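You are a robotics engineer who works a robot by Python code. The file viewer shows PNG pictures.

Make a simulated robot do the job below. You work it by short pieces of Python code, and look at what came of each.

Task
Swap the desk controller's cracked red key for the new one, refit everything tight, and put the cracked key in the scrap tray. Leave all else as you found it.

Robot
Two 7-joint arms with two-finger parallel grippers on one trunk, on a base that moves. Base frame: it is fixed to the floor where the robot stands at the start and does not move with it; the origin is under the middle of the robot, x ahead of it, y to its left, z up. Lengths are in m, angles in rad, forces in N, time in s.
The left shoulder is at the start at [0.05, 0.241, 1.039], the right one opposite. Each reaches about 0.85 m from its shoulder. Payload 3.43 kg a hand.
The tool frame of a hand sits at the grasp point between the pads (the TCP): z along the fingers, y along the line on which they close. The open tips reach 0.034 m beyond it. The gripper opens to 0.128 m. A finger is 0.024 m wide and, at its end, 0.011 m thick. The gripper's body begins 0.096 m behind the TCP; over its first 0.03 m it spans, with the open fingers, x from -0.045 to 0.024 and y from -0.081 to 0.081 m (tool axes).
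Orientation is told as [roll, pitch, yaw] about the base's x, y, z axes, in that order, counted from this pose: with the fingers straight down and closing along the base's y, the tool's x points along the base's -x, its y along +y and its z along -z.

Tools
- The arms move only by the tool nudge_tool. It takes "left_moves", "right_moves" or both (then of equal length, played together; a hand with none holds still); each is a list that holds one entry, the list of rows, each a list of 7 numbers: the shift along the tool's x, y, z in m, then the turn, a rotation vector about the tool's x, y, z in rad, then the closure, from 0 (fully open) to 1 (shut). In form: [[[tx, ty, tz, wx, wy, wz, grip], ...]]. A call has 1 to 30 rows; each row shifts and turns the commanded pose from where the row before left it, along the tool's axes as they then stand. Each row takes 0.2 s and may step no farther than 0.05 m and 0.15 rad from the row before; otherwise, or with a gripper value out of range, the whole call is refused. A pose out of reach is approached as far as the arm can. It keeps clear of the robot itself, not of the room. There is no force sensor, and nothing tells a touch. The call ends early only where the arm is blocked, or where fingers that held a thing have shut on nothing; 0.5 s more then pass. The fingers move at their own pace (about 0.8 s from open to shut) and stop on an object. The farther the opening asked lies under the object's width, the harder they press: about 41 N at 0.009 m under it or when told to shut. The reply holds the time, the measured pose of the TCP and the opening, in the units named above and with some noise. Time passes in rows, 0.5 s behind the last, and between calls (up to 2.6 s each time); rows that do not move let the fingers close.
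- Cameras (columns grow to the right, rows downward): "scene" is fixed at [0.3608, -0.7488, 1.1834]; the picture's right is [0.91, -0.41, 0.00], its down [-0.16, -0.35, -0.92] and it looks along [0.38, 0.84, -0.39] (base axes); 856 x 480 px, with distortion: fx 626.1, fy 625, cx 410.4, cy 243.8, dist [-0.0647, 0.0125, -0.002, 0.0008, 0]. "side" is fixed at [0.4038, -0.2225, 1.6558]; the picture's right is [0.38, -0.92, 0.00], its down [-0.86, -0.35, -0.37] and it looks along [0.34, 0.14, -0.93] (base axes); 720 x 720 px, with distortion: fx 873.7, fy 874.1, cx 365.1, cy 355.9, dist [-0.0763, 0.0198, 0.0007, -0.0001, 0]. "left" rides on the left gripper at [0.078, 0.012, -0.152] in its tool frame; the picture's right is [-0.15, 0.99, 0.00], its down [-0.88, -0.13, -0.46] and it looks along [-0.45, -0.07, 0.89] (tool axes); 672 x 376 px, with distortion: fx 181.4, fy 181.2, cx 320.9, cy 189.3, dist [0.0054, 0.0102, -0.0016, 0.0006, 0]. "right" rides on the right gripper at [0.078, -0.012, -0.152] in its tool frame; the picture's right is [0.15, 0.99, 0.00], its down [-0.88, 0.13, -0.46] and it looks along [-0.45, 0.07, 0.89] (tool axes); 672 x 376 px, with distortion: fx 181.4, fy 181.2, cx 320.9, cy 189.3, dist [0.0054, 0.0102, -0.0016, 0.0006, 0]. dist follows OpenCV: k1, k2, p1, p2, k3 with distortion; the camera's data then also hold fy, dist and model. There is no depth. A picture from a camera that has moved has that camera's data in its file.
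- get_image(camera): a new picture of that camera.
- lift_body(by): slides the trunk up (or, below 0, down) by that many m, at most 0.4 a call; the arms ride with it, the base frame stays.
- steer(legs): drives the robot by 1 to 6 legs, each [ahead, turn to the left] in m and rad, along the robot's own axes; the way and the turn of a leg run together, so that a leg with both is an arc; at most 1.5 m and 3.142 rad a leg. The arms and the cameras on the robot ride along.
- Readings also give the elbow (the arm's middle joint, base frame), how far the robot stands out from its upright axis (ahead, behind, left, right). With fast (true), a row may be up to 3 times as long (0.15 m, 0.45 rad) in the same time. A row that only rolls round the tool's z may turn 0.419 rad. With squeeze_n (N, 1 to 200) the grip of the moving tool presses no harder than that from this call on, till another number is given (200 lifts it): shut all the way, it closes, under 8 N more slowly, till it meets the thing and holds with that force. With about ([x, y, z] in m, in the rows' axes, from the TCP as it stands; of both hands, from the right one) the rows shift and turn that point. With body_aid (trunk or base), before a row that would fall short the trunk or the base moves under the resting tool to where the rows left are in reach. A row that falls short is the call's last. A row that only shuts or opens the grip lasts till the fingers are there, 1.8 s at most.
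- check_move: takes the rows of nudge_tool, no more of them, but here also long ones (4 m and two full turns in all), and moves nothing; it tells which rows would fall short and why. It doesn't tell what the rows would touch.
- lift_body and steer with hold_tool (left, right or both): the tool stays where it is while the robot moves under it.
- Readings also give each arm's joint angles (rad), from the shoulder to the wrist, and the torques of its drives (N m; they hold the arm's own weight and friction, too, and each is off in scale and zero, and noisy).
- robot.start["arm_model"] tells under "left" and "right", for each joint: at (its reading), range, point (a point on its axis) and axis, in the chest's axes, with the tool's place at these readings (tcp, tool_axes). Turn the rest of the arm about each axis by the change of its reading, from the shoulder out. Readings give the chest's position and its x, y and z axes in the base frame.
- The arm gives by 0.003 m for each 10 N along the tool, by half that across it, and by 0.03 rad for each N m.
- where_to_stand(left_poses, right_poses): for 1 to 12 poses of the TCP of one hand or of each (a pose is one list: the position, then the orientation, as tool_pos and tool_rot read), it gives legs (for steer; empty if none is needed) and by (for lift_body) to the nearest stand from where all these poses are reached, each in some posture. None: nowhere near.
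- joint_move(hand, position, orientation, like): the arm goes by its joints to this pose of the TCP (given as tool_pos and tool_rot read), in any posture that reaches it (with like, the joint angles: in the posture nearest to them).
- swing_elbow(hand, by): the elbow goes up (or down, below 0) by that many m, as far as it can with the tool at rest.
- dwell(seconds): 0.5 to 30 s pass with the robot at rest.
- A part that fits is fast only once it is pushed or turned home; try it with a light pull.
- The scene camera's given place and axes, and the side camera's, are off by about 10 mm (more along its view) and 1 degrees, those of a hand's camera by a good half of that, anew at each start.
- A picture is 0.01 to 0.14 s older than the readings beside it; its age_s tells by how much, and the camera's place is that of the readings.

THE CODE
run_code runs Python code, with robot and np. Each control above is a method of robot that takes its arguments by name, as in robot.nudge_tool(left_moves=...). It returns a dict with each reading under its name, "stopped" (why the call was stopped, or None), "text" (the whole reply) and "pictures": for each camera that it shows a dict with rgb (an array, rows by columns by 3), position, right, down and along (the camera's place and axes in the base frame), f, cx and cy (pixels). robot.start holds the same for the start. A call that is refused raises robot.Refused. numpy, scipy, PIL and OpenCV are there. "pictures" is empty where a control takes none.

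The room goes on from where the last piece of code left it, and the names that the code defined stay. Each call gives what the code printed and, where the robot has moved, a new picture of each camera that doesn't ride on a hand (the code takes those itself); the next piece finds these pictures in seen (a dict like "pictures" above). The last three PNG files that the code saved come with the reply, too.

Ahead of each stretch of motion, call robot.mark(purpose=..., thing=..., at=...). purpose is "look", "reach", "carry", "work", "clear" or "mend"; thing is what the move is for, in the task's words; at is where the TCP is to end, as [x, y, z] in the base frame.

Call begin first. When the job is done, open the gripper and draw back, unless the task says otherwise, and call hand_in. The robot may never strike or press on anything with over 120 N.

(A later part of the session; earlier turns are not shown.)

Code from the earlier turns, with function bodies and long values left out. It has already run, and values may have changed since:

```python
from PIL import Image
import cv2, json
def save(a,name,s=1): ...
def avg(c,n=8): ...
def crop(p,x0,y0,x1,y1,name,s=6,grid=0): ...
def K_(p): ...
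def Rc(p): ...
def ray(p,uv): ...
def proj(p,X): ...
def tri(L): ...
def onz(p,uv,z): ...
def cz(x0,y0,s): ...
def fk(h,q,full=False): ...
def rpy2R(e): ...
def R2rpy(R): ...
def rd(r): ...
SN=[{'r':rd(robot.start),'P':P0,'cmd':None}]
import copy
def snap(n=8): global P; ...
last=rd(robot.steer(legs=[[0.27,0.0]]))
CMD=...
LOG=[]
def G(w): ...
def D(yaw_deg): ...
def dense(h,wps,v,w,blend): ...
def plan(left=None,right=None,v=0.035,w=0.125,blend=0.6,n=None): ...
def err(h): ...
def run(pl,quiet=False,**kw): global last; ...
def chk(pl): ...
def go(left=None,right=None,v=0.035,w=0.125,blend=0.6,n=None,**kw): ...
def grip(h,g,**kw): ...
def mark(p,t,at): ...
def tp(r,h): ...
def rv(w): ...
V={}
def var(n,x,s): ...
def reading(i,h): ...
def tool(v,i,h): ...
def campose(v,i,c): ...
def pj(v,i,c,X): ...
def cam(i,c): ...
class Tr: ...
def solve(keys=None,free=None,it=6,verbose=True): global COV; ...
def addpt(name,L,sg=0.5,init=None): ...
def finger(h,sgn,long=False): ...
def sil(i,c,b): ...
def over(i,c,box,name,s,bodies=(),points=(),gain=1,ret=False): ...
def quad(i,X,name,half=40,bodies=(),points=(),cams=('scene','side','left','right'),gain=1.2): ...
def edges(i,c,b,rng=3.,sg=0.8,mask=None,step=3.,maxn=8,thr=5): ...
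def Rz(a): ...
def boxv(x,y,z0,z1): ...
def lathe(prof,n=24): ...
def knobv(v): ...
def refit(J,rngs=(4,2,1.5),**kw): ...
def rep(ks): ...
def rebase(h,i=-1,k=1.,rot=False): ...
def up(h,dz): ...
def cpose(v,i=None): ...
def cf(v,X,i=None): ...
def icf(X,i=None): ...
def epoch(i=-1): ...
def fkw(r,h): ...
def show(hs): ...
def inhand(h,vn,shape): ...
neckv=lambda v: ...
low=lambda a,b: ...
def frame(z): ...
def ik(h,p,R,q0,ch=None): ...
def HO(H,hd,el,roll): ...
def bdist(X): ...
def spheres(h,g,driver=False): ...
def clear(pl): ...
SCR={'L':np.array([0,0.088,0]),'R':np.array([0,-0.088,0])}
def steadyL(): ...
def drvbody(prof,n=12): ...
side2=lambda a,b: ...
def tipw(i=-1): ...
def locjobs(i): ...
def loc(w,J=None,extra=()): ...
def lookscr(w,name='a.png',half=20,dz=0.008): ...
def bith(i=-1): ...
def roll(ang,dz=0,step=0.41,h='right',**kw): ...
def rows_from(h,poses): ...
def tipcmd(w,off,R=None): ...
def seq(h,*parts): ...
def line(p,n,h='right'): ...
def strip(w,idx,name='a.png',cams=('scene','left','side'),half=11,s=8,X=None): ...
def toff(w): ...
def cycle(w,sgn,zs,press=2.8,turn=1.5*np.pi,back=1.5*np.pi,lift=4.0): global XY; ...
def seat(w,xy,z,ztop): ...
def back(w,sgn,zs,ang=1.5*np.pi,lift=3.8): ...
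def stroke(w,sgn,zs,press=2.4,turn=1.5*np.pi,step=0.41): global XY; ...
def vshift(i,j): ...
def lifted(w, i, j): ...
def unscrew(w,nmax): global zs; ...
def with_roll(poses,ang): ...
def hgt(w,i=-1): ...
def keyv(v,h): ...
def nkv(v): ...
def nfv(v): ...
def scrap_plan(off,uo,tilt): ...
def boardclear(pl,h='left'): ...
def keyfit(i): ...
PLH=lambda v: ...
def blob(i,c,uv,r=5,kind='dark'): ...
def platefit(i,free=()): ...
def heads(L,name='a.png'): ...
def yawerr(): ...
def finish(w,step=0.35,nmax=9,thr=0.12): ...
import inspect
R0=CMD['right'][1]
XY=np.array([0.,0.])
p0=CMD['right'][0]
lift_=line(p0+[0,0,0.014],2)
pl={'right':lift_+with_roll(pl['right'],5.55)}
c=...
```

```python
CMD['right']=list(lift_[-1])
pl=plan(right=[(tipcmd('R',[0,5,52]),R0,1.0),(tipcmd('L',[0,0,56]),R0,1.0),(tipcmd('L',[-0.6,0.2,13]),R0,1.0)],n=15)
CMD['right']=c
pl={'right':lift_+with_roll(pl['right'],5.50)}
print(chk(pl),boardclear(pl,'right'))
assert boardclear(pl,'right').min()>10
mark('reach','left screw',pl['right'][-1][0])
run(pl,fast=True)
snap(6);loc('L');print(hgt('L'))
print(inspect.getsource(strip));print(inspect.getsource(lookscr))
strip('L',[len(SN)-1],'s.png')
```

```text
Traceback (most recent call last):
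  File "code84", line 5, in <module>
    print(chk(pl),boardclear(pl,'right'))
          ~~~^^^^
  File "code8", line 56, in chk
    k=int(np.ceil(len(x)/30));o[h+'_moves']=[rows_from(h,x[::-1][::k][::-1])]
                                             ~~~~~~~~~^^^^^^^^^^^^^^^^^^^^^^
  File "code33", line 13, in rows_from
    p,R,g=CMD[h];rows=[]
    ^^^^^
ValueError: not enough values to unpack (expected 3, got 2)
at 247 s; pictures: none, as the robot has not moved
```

```python
CMD['right']=copy.deepcopy(LOG[-1][0]['right']);print(CMD['right'],CMD['left'])
print(chk(pl),boardclear(pl,'right'))
assert boardclear(pl,'right').min()>10
mark('reach','left screw',pl['right'][-1][0])
run(pl,fast=True)
snap(6);loc('L');print(hgt('L'))
strip('L',[len(SN)-1],'s.png')
```

```text
[array([ 0.6753, -0.1059,  0.9833]), array([[ 0.1595, -0.9872,  0.    ],
       [-0.9872, -0.1595,  0.    ],
       [ 0.    ,  0.    , -1.    ]]), 1.0] [array([0.6241, 0.0752, 0.8207]), array([[ 0.162 , -0.9593,  0.2313],
       [-0.5502, -0.2824, -0.7858],
       [ 0.8192,  0.    , -0.5736]]), 1.0]
every row is in reach [212. 216. 219. 227. 238. 250. 257. 246. 239. 237. 238. 238. 243. 251. 254. 234. 224.]
right t 251.3 fk [0.6289 0.0601 0.9964] fkerr [ 1.7 -2.5 -2.8] rderr [ 0.4 -0.2 -1.8] mrad [-1.  1. -3.] open 0.0284 chest z 1.1589 
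   q [1.712, 0.058, -1.48, 1.672, -1.419, 1.655, -2.457] tau [16.5, 1.12, 7.56, -0.34, 0.0, 0.29, -0.11]
snap 96
ctrl [ 0.6516 -0.0224  0.2839] tip-screw mm [ 0.3 -0.4 10.6] cmd tip [ 0.8  0.3 13. ]
10.66
at 251 s; pictures: scene, side, s.png
```

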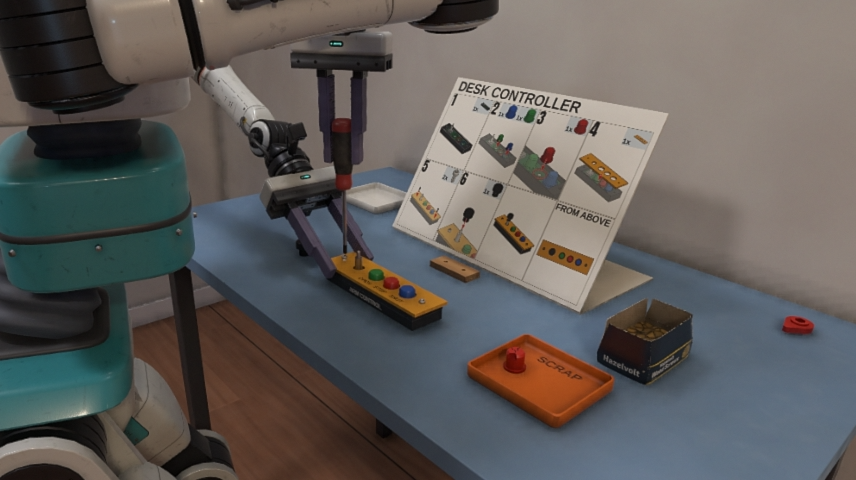

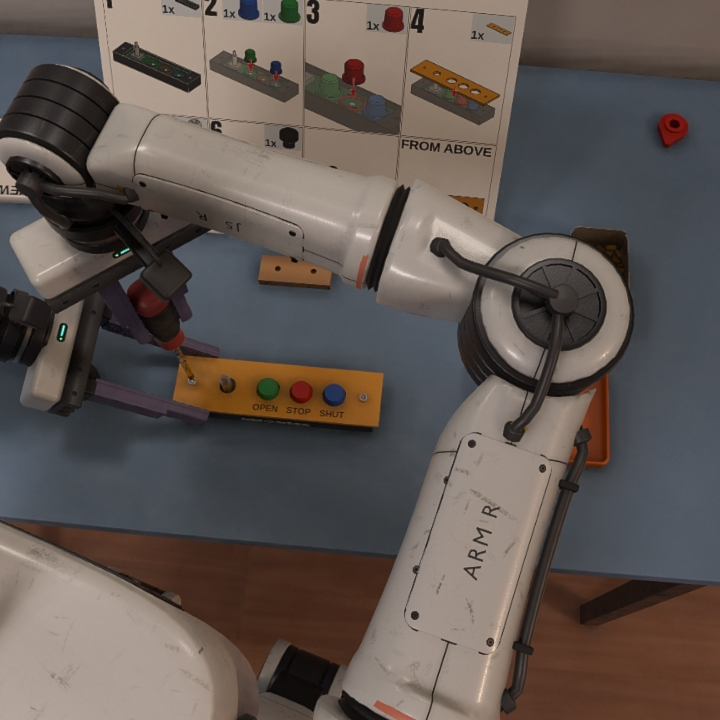

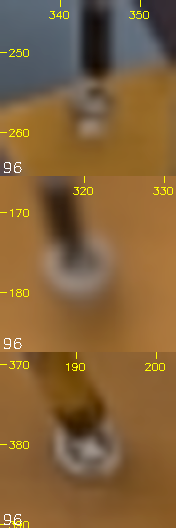

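```python
o=toff('L');cur=((icf(CMD['right'][0])-SCR['L'])*1e3)[:2]
xy=cur-0.8*o[:2];XY=cur-0.5*o[:2];print(cur,xy)
mark('work','left screw',tipcmd('L',[0,0,2]))
run({'right':seat('L',xy,3.2,0)})
snap(6);loc('L');print(hgt('L'),bith())
strip('L',[96,len(SN)-1],'s.png')
```

```text
[0.4837 0.4592] [0.2118 0.8082]
right t 252.2 fk [0.6275 0.0622 0.9927] fkerr [ 0.6 -0.8  3.3] rderr [ 0.5 -0.4  2.3] mrad [ 5.  0. -1.] open 0.0284 chest z 1.1599 
   q [1.703, 0.058, -1.485, 1.679, -1.429, 1.644, -2.454] tau [13.16, -0.66, 4.58, -0.16, -0.24, 0.11, -0.13]
snap 97
ctrl [ 0.6516 -0.0224  0.2832] tip-screw mm [0.1 1.1 6.4] cmd tip [0.4 0.6 3.2]
6.19 [ 19.2 129.4]
at 252 s; pictures: scene, side, s.png
```

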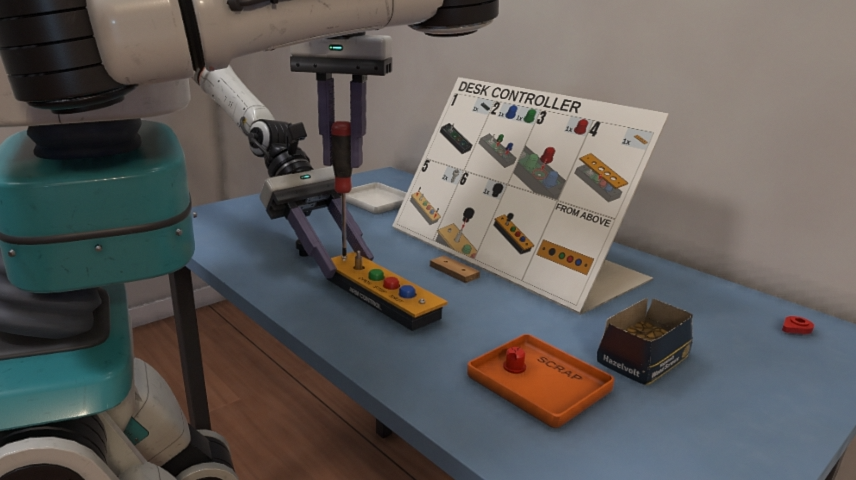

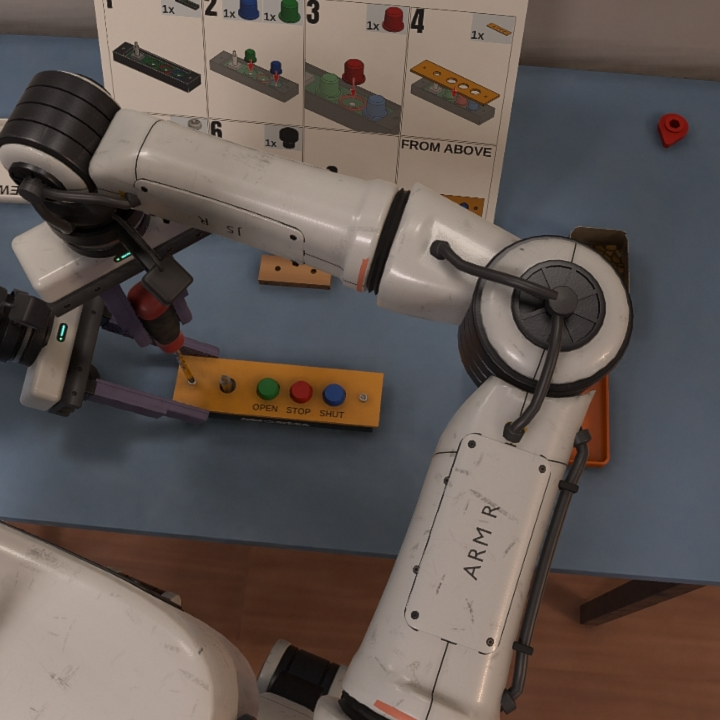

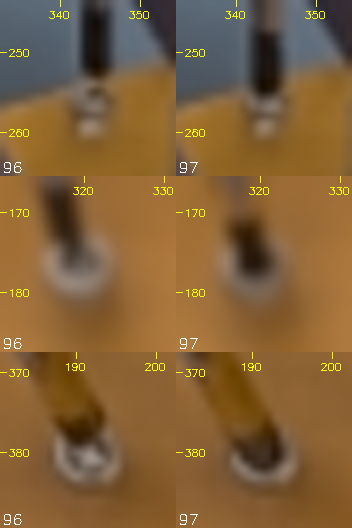

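```python
p0,R,g=CMD['right'];p1=tipcmd('L',[0.1,0.1,2.3])
angs=np.cumsum([0.15,0.25,0.35]+[0.396]*10);print(angs[-1])
poses=[(p0+(p1-p0)*min(1,(k+1)/4),Rz(-a)@R,g) for k,a in enumerate(angs)]
run({'right':poses})
snap(6);loc('L');zs=hgt('L');print(zs,bith())
strip('L',[96,97,len(SN)-1],'s.png')
```

```text
4.709999999999999
right t 255.4 fk [0.6271 0.0635 0.9918] fkerr [0.1 1.2 3.3] rderr [-1.2  1.9  2.2] mrad [-1.  3. -4.] open 0.0284 chest z 1.1598 
   q [2.011, 0.028, -1.792, 1.67, -1.138, 1.342, 2.168] tau [14.66, 1.86, 4.33, -0.99, -0.51, 0.1, -0.07]
snap 98
ctrl [ 0.6516 -0.0225  0.2846] tip-screw mm [-0.5  0.6  4.9] cmd tip [0.4 0.5 2.3]
4.9 [ 18.  128.2]
at 255 s; pictures: scene, side, s.png
```

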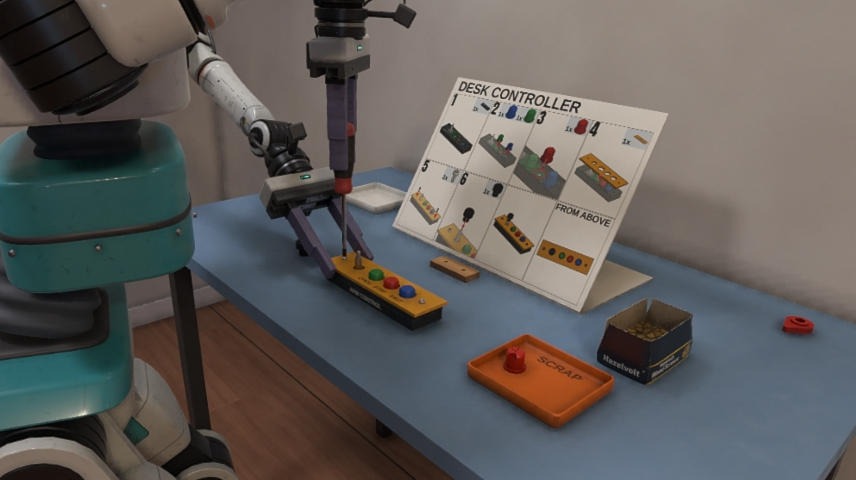

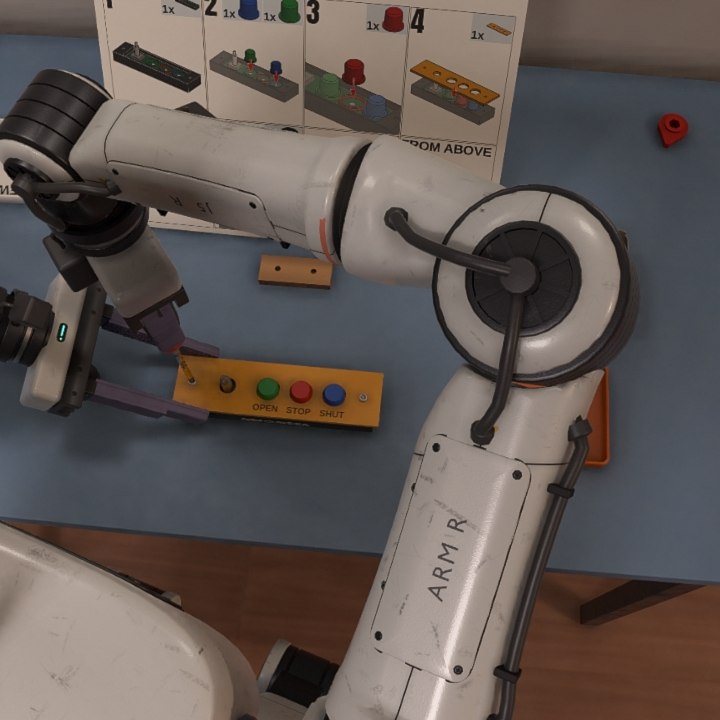

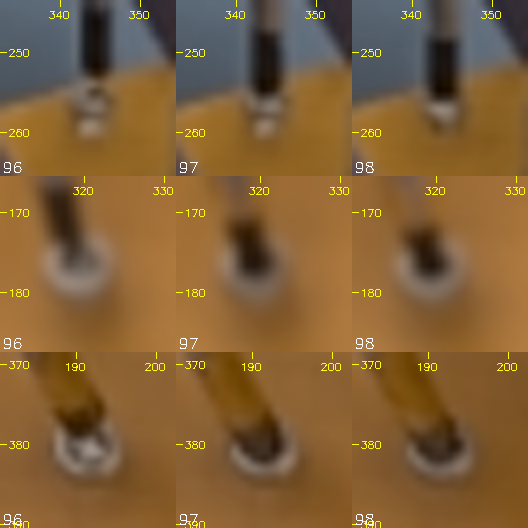

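```python
XY=np.array([0.2,0.2]);HL=[zs]
for k in range(2):
    back('L',-1,zs);stroke('L',-1,zs,press=3);zs=hgt('L');HL.append(zs);print('height',zs)
print(HL)
strip('L',list(range(98,len(SN))),'s.png')
```

```text
snap 99
ctrl [ 0.6516 -0.0223  0.2841] tip-screw mm [-0.2  1.   8.6] cmd tip [ 0.4 -0.1  8.7]
snap 100
ctrl [ 0.6516 -0.0225  0.2846] tip-screw mm [-0.2  1.4  4.3] cmd tip [ 0.5 -0.3  1.9]
   bith [ 17.2 127.4] q7 2.178 tau [14.86, 1.75, 4.28, -0.59, -0.5, 0.45, -0.07] open 0.0284
height 4.18
snap 101
ctrl [ 0.6516 -0.0223  0.2834] tip-screw mm [ 0.4 -0.6  8. ] cmd tip [ 0.4 -0.7  8. ]
snap 102
ctrl [ 0.6517 -0.0224  0.2836] tip-screw mm [-0.7  0.7  3.4] cmd tip [-0.   0.4  1.2]
   bith [ 16.5 126.4] q7 2.19 tau [14.52, 1.07, 4.01, -1.0, -0.28, 0.7, -0.06] open 0.0284
height 3.3
[4.9, 4.18, 3.3]
at 269 s; pictures: scene, side, s.png
```

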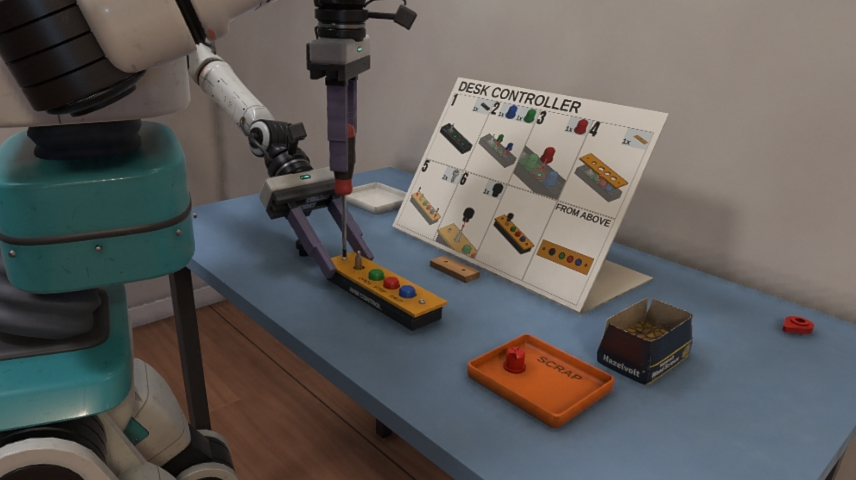

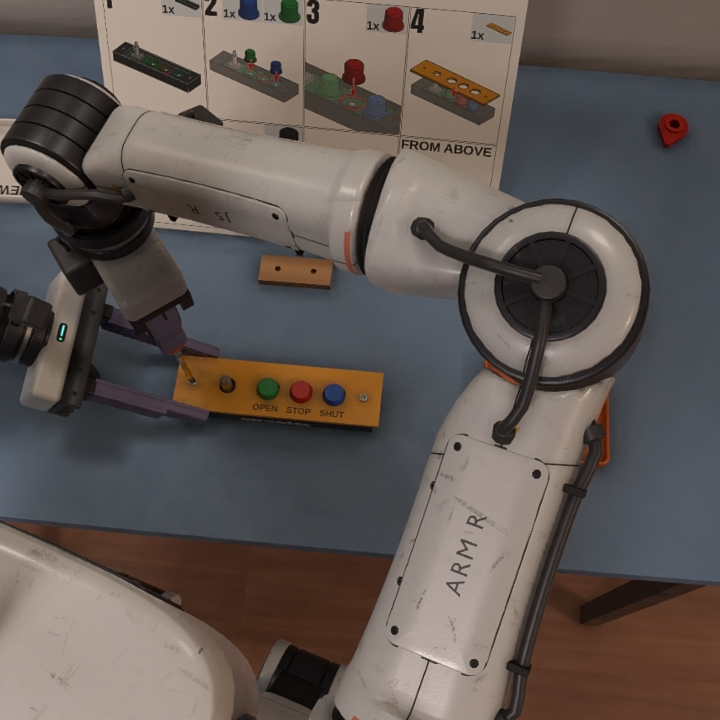

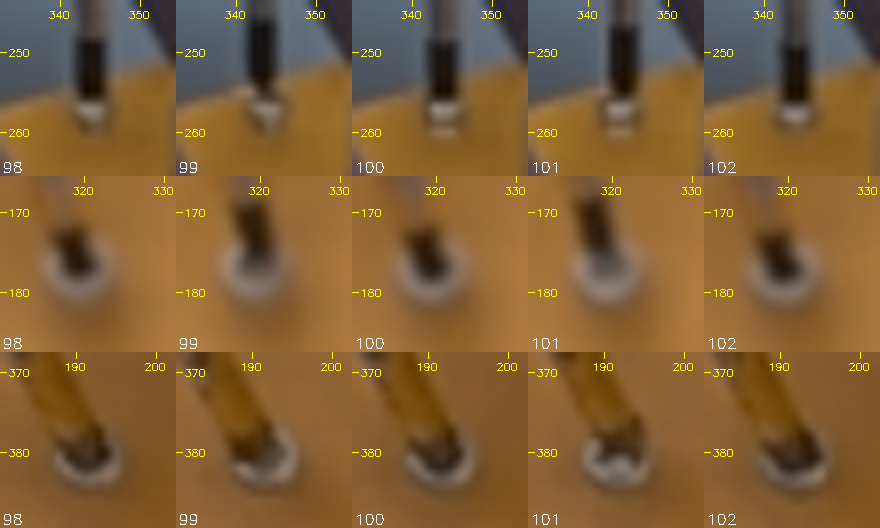

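```python
zs=3.55
back('L',-1,zs);stroke('L',-1,zs,press=3.2);zs=hgt('L');HL.append(zs);print('height',zs)
print(HL)
strip('L',list(range(100,len(SN))),'s.png')
```

```text
snap 103
ctrl [ 0.6516 -0.0224  0.2847] tip-screw mm [-1.1 -0.   7.1] cmd tip [ 0.4 -0.5  7.4]
snap 104
ctrl [ 0.6516 -0.0225  0.2849] tip-screw mm [-0.8  0.8  3. ] cmd tip [1.1 0.1 0.3]
   bith [ 16.2 126.1] q7 2.199 tau [13.62, 2.22, 3.89, -0.5, -0.58, 0.45, -0.07] open 0.0284
height 2.97
[4.9, 4.18, 3.3, 2.97]
at 276 s; pictures: scene, side, s.png
```

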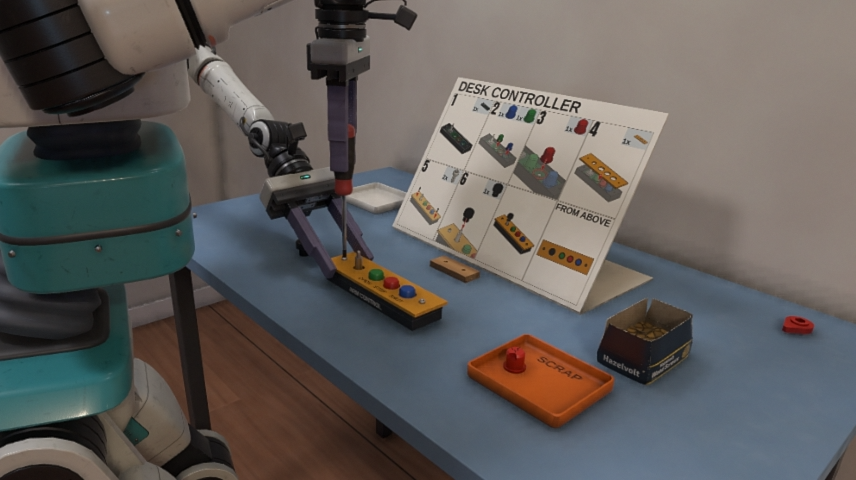

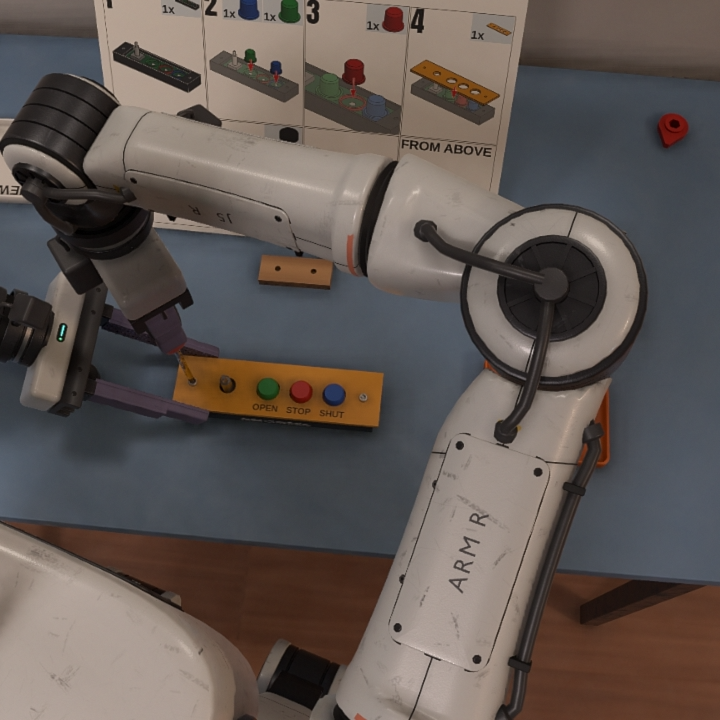

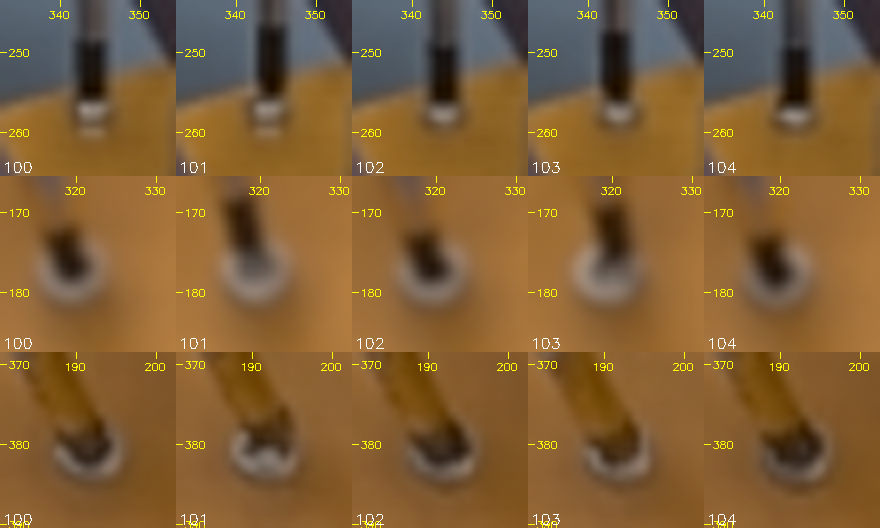

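```python
back('L',-1,zs);stroke('L',-1,zs,press=4.0);zs=hgt('L');HL.append(zs);print('height',zs)
print(HL)
strip('L',list(range(102,len(SN))),'s.png')
```

```text
snap 105
ctrl [ 0.6516 -0.0223  0.284 ] tip-screw mm [-0.4 -0.1  5.6] cmd tip [ 0.8 -0.6  6.8]
snap 106
ctrl [ 0.6516 -0.0224  0.2843] tip-screw mm [-0.6  0.5  2.6] cmd tip [ 1.1 -0.  -1. ]
   bith [ 15.7 125.6] q7 2.206 tau [13.87, 0.84, 3.67, -0.31, -0.62, 0.15, -0.08] open 0.0284
height 2.51
[4.9, 4.18, 3.3, 2.97, 2.51]
at 283 s; pictures: scene, side, s.png
```

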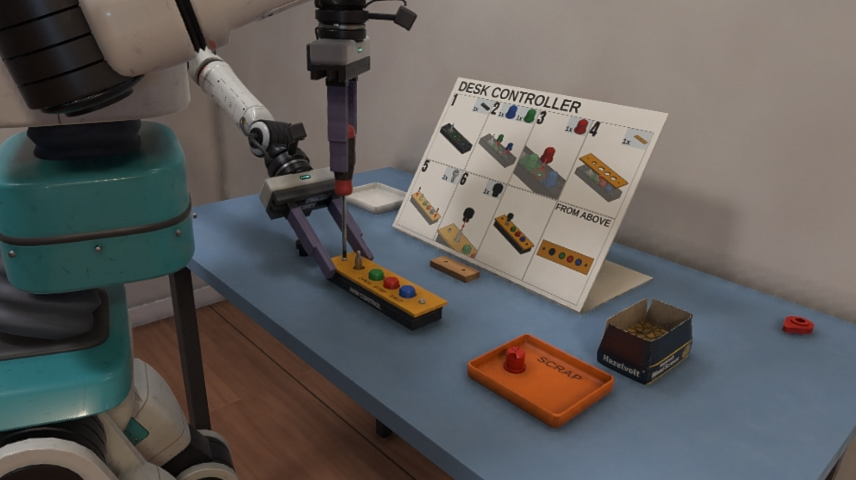

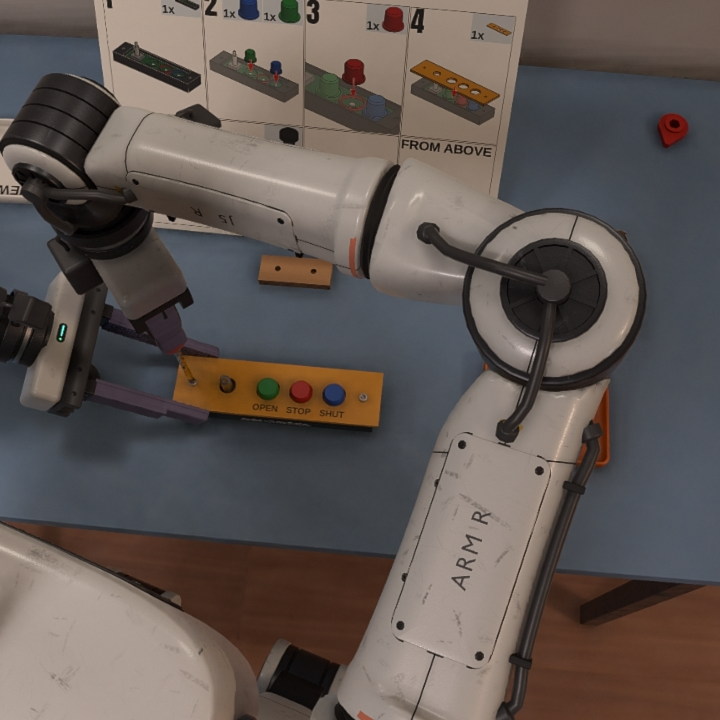

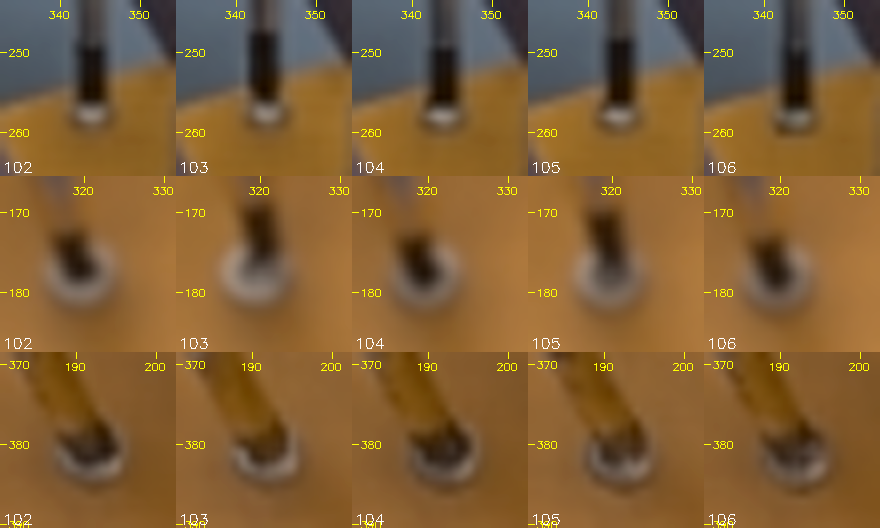

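```python
for k,(c_,l_) in enumerate(LOG):
    if 232<l_['time_s']<248: print(k,l_['time_s'],l_['right_joint angles'][6],l_['right_joint torques'][6],l_['right_opening'])
back('L',-1,zs,lift=4.2);stroke('L',-1,zs,press=5.5,turn=2.8);zs=hgt('L');print(zs)
finish('L',step=0.35,nmax=6,thr=0.2)
snap(6);loc('L');print(hgt('L'))
strip('L',list(range(106,len(SN))),'s.png')
```

```text
106 234.4 2.265 -0.14 0.0284
107 237.6 -2.323 -0.1 0.0284
108 238.7 -2.316 -0.16 0.0284
109 240.4 0.143 -0.04 0.0284
110 241.3 0.49 -0.01 0.0284
111 242.0 0.834 0.1 0.0284
112 242.7 1.171 0.17 0.0284
113 243.6 1.405 0.23 0.0284
114 244.4 1.656 0.27 0.0284
115 245.1 1.895 0.25 0.0284
116 245.9 2.129 0.29 0.0284
117 246.7 2.368 0.37 0.0284
118 247.4 2.602 0.27 0.0284
snap 107
ctrl [ 0.6519 -0.0218  0.2864] tip-screw mm [ 1.4 -1.1  5.7] cmd tip [ 0.8 -1.   6.7]
snap 108
ctrl [ 0.6519 -0.0218  0.2869] tip-screw mm [0.4 1.2 2.7] cmd tip [-0.4 -0.1 -3. ]
snap 109
ctrl [ 0.6519 -0.0218  0.2878] tip-screw mm [-1.4 -0.4  2. ] cmd tip [-0.9  0.2 -3. ]
   bith [ 15.8 125.2] q7 0.337 tau [11.8, -0.41, 2.18, 0.34, -0.31, -0.03, 0.06] open 0.0284
2.19
0 q7 0.681 tau7 0.11 lag mrad 14 z 4.3 left [3.26, 0.01, -1.29, 0.1]
1 q7 1.025 tau7 0.24 lag mrad 11 z 4.6 left [3.28, -0.04, -1.23, 0.17]
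snap 110
ctrl [ 0.6518 -0.0218  0.2864] tip-screw mm [-1.1 -0.2  1.7] cmd tip [-0.8  0.3 -3. ]
1.92
at 291 s; pictures: scene, side, s.png
```

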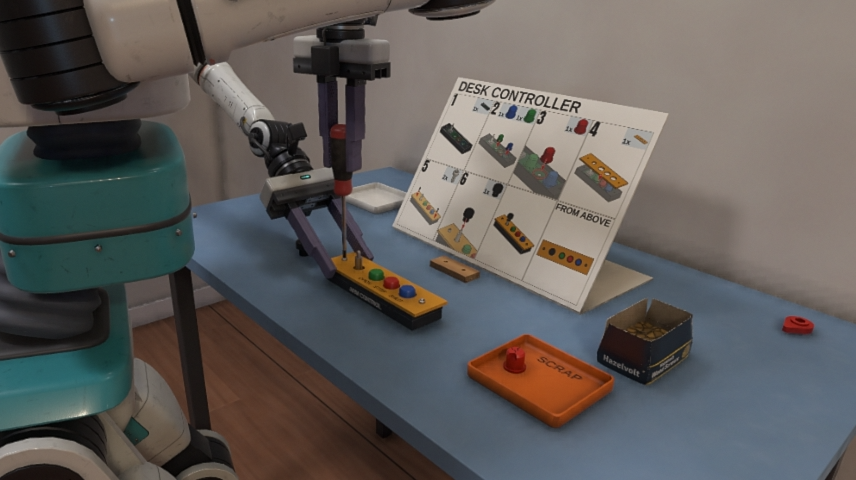

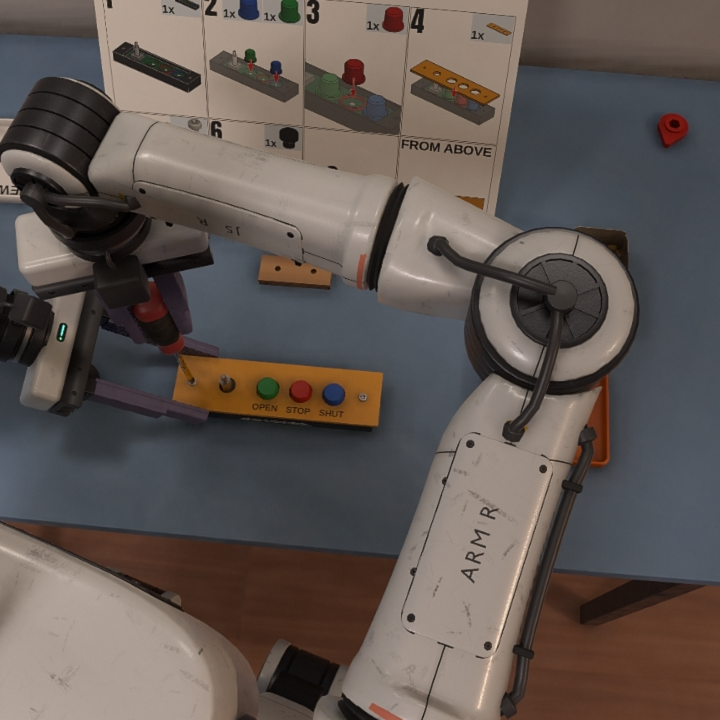

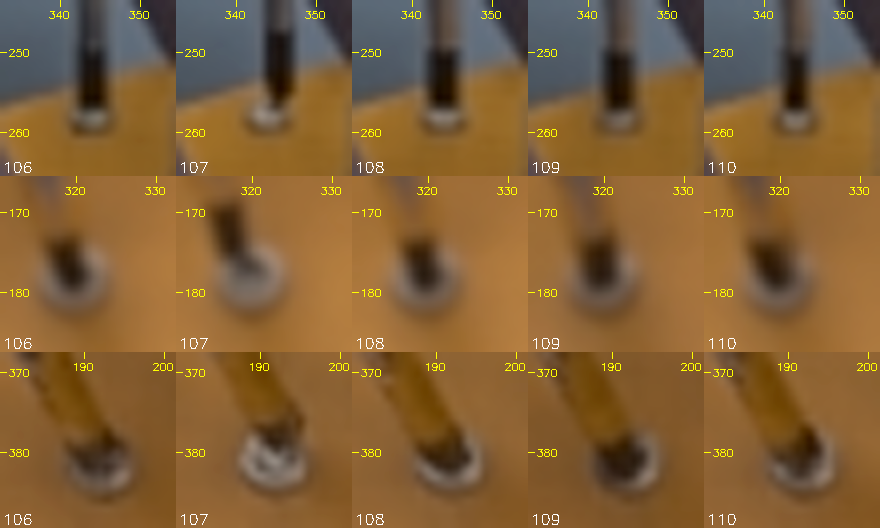

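```python
finish('L',step=0.3,nmax=4,thr=0.42)
snap(6);loc('L');print(hgt('L'))
strip('L',list(range(108,len(SN))),'s.png')
Image.fromarray(np.hstack([SN[i]['right']['rgb'] if 'right' in SN[i] else SN[i]['p']['right']['rgb'] for i in (110,111)]).astype(np.uint8)).save('r.png') if False else None
print(SN[-1].keys())
```

```text
0 q7 1.328 tau7 0.03 lag mrad 8 z 3.7 left [3.87, -0.17, -1.05, 0.32]
1 q7 1.616 tau7 0.32 lag mrad 12 z 3.9 left [3.95, 0.1, -1.49, 0.11]
2 q7 1.915 tau7 0.36 lag mrad 14 z 4.2 left [3.93, 0.17, -1.53, 0.02]
3 q7 2.199 tau7 0.32 lag mrad 18 z 4.0 left [4.54, 0.11, -1.51, 0.23]
snap 111
ctrl [ 0.6514 -0.022   0.2838] tip-screw mm [-1.2  0.3  1.9] cmd tip [-0.3  0.4 -3. ]
1.86
dict_keys(['r', 'P', 'cmd', ('T', 'right'), ('T', 'left')])
at 294 s; pictures: scene, side, s.png
```

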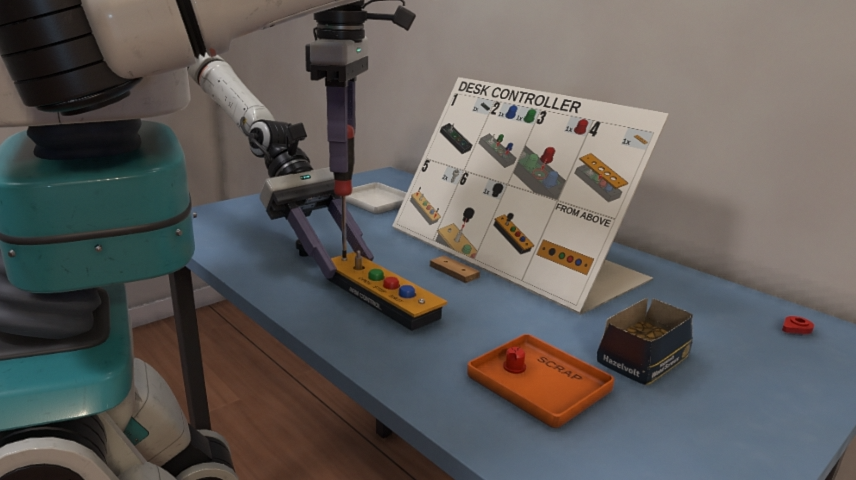

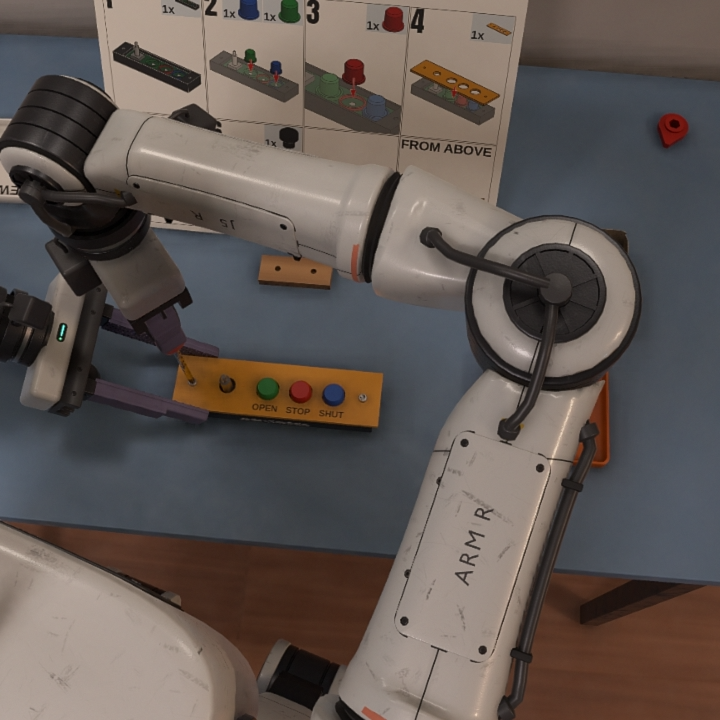

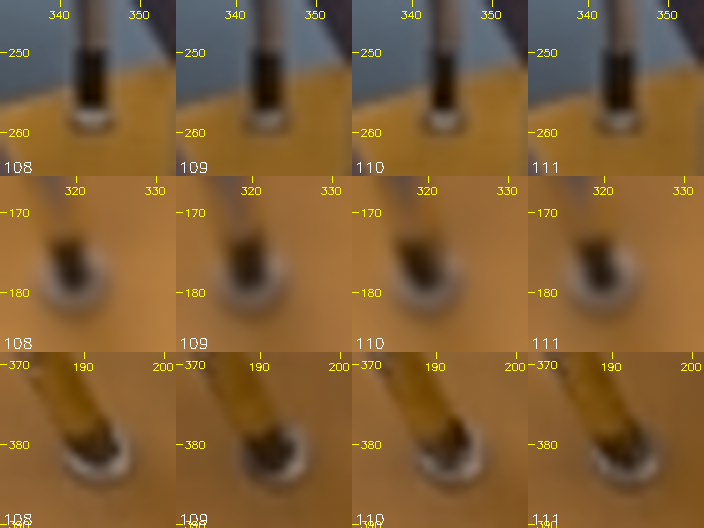

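```python
idx=[102,104,106,110,111]
ims=[]
for i in idx:
    u=np.round(pj(V,i,'right',tipw(i))[0]).astype(int);print(i,u)
    im=SN[i]['P']['right']['rgb'];ims.append(cv2.resize(np.clip(im[120:260,285:365]*1.5,0,255).astype(np.uint8),None,fx=4,fy=4,interpolation=cv2.INTER_CUBIC))
Image.fromarray(np.hstack(ims)).save('r.png')
ims=[]
for i in idx:
    im=SN[i]['P']['scene']['rgb'];ims.append(cv2.resize(np.clip(im[160:270,322:366]*1.5,0,255).astype(np.uint8),None,fx=7,fy=7,interpolation=cv2.INTER_CUBIC))
Image.fromarray(np.hstack(ims)).save('r2.png')
ims=[]
for i in idx:
    im=SN[i]['P']['side']['rgb'];ims.append(cv2.resize(np.clip(im[330:395,160:205]*1.5,0,255).astype(np.uint8),None,fx=7,fy=7,interpolation=cv2.INTER_CUBIC))
Image.fromarray(np.hstack(ims)).save('r3.png')
```

```text
102 [320 143]
104 [320 143]
106 [320 143]
110 [320 143]
111 [320 143]
at 294 s; pictures: r.png, r2.png, r3.png
```

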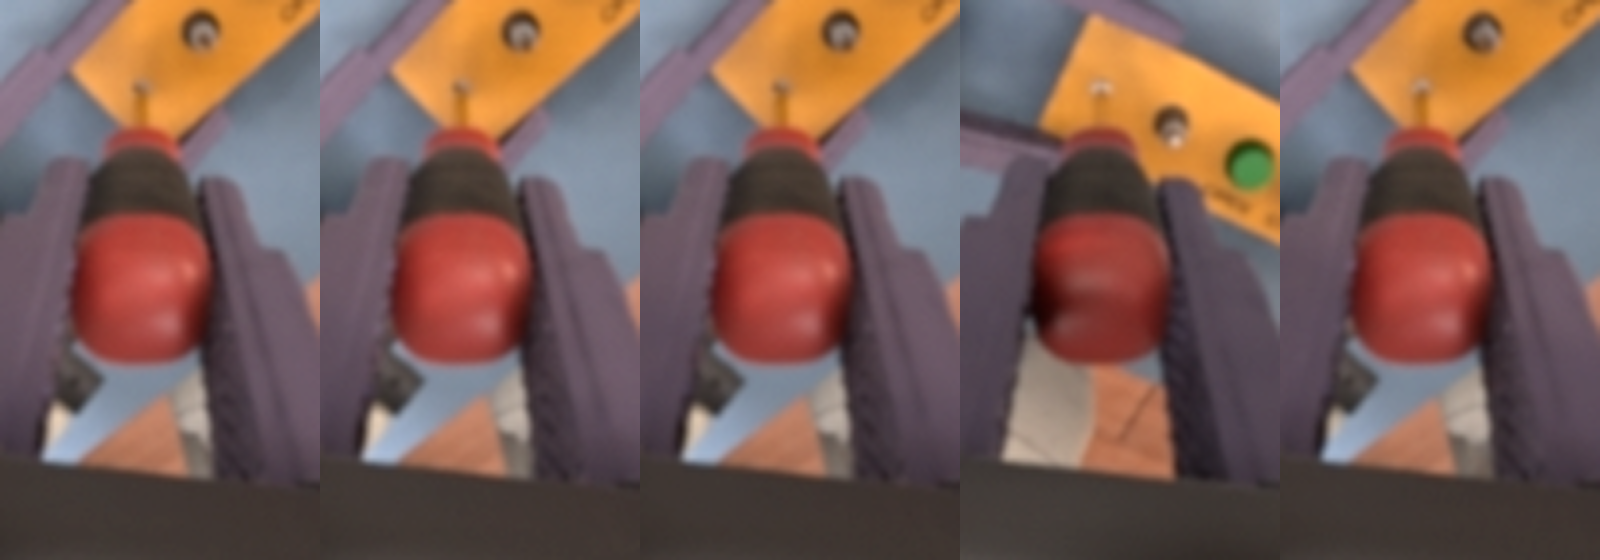

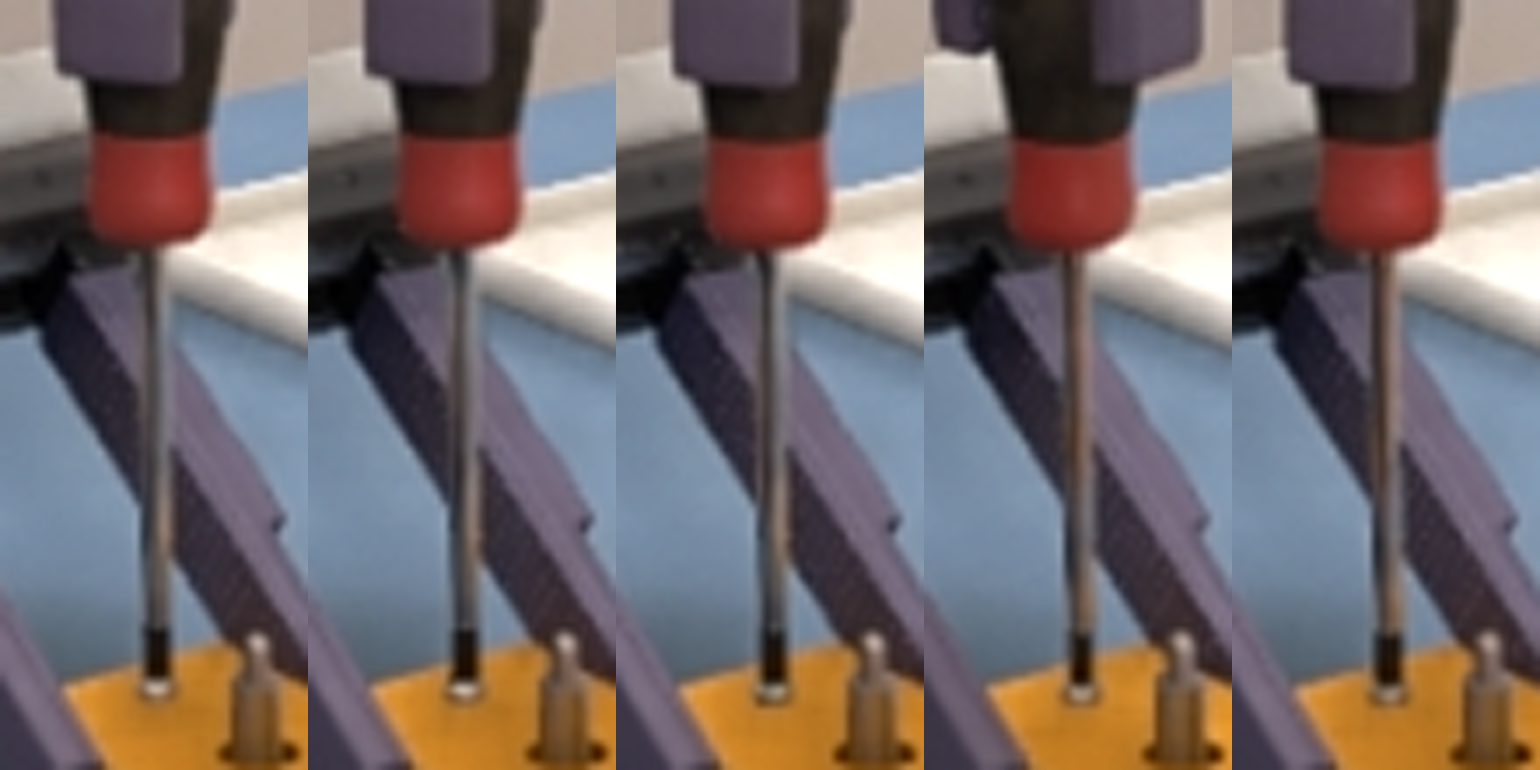

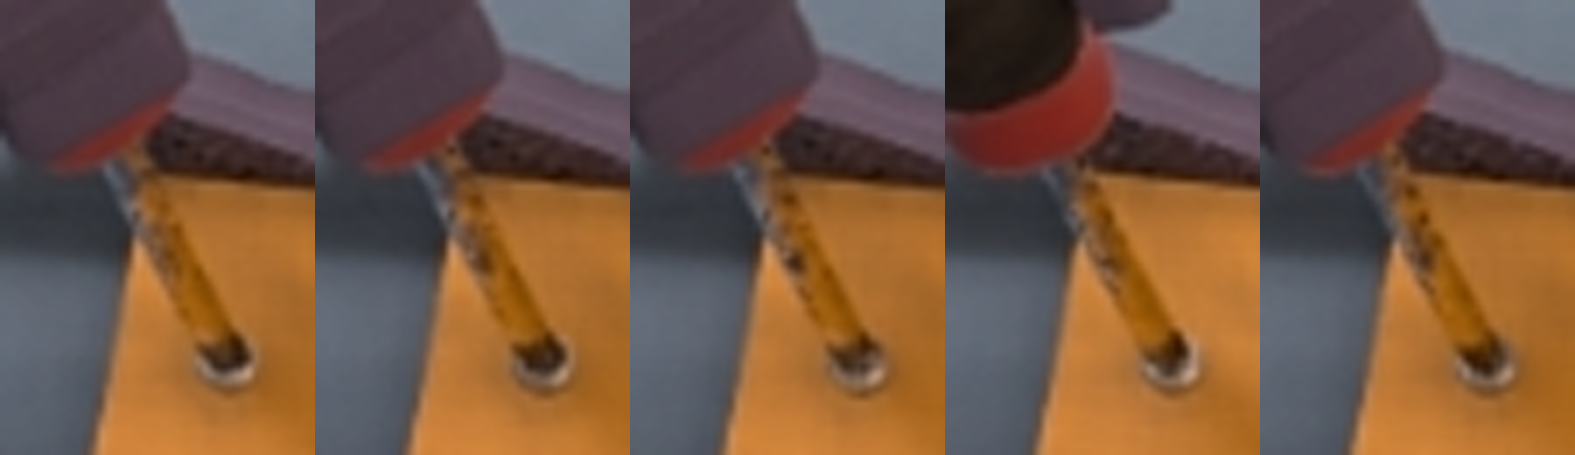

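```python
def yawof(R): return np.degrees(np.arctan2(R[1,1],R[0,1]))-90
for i in range(len(SN)):
    r=SN[i]['r'];p,R,g=SN[i]['cmd']['right'];t=icf(p+R@V['drv'][:3])*1e3
    print(i,r['time_s'],t.round(0),round(yawof(R)),r['right_joint angles'][6],r['right_joint torques'][6],SN[i]['cmd']['left'][0].round(3))
```

```text
Traceback (most recent call last):
  File "code94", line 3, in <module>
    r=SN[i]['r'];p,R,g=SN[i]['cmd']['right'];t=icf(p+R@V['drv'][:3])*1e3
                       ~~~~~~~~~~~~^^^^^^^^^
TypeError: 'NoneType' object is not subscriptable
at 294 s; pictures: none, as the robot has not moved
```

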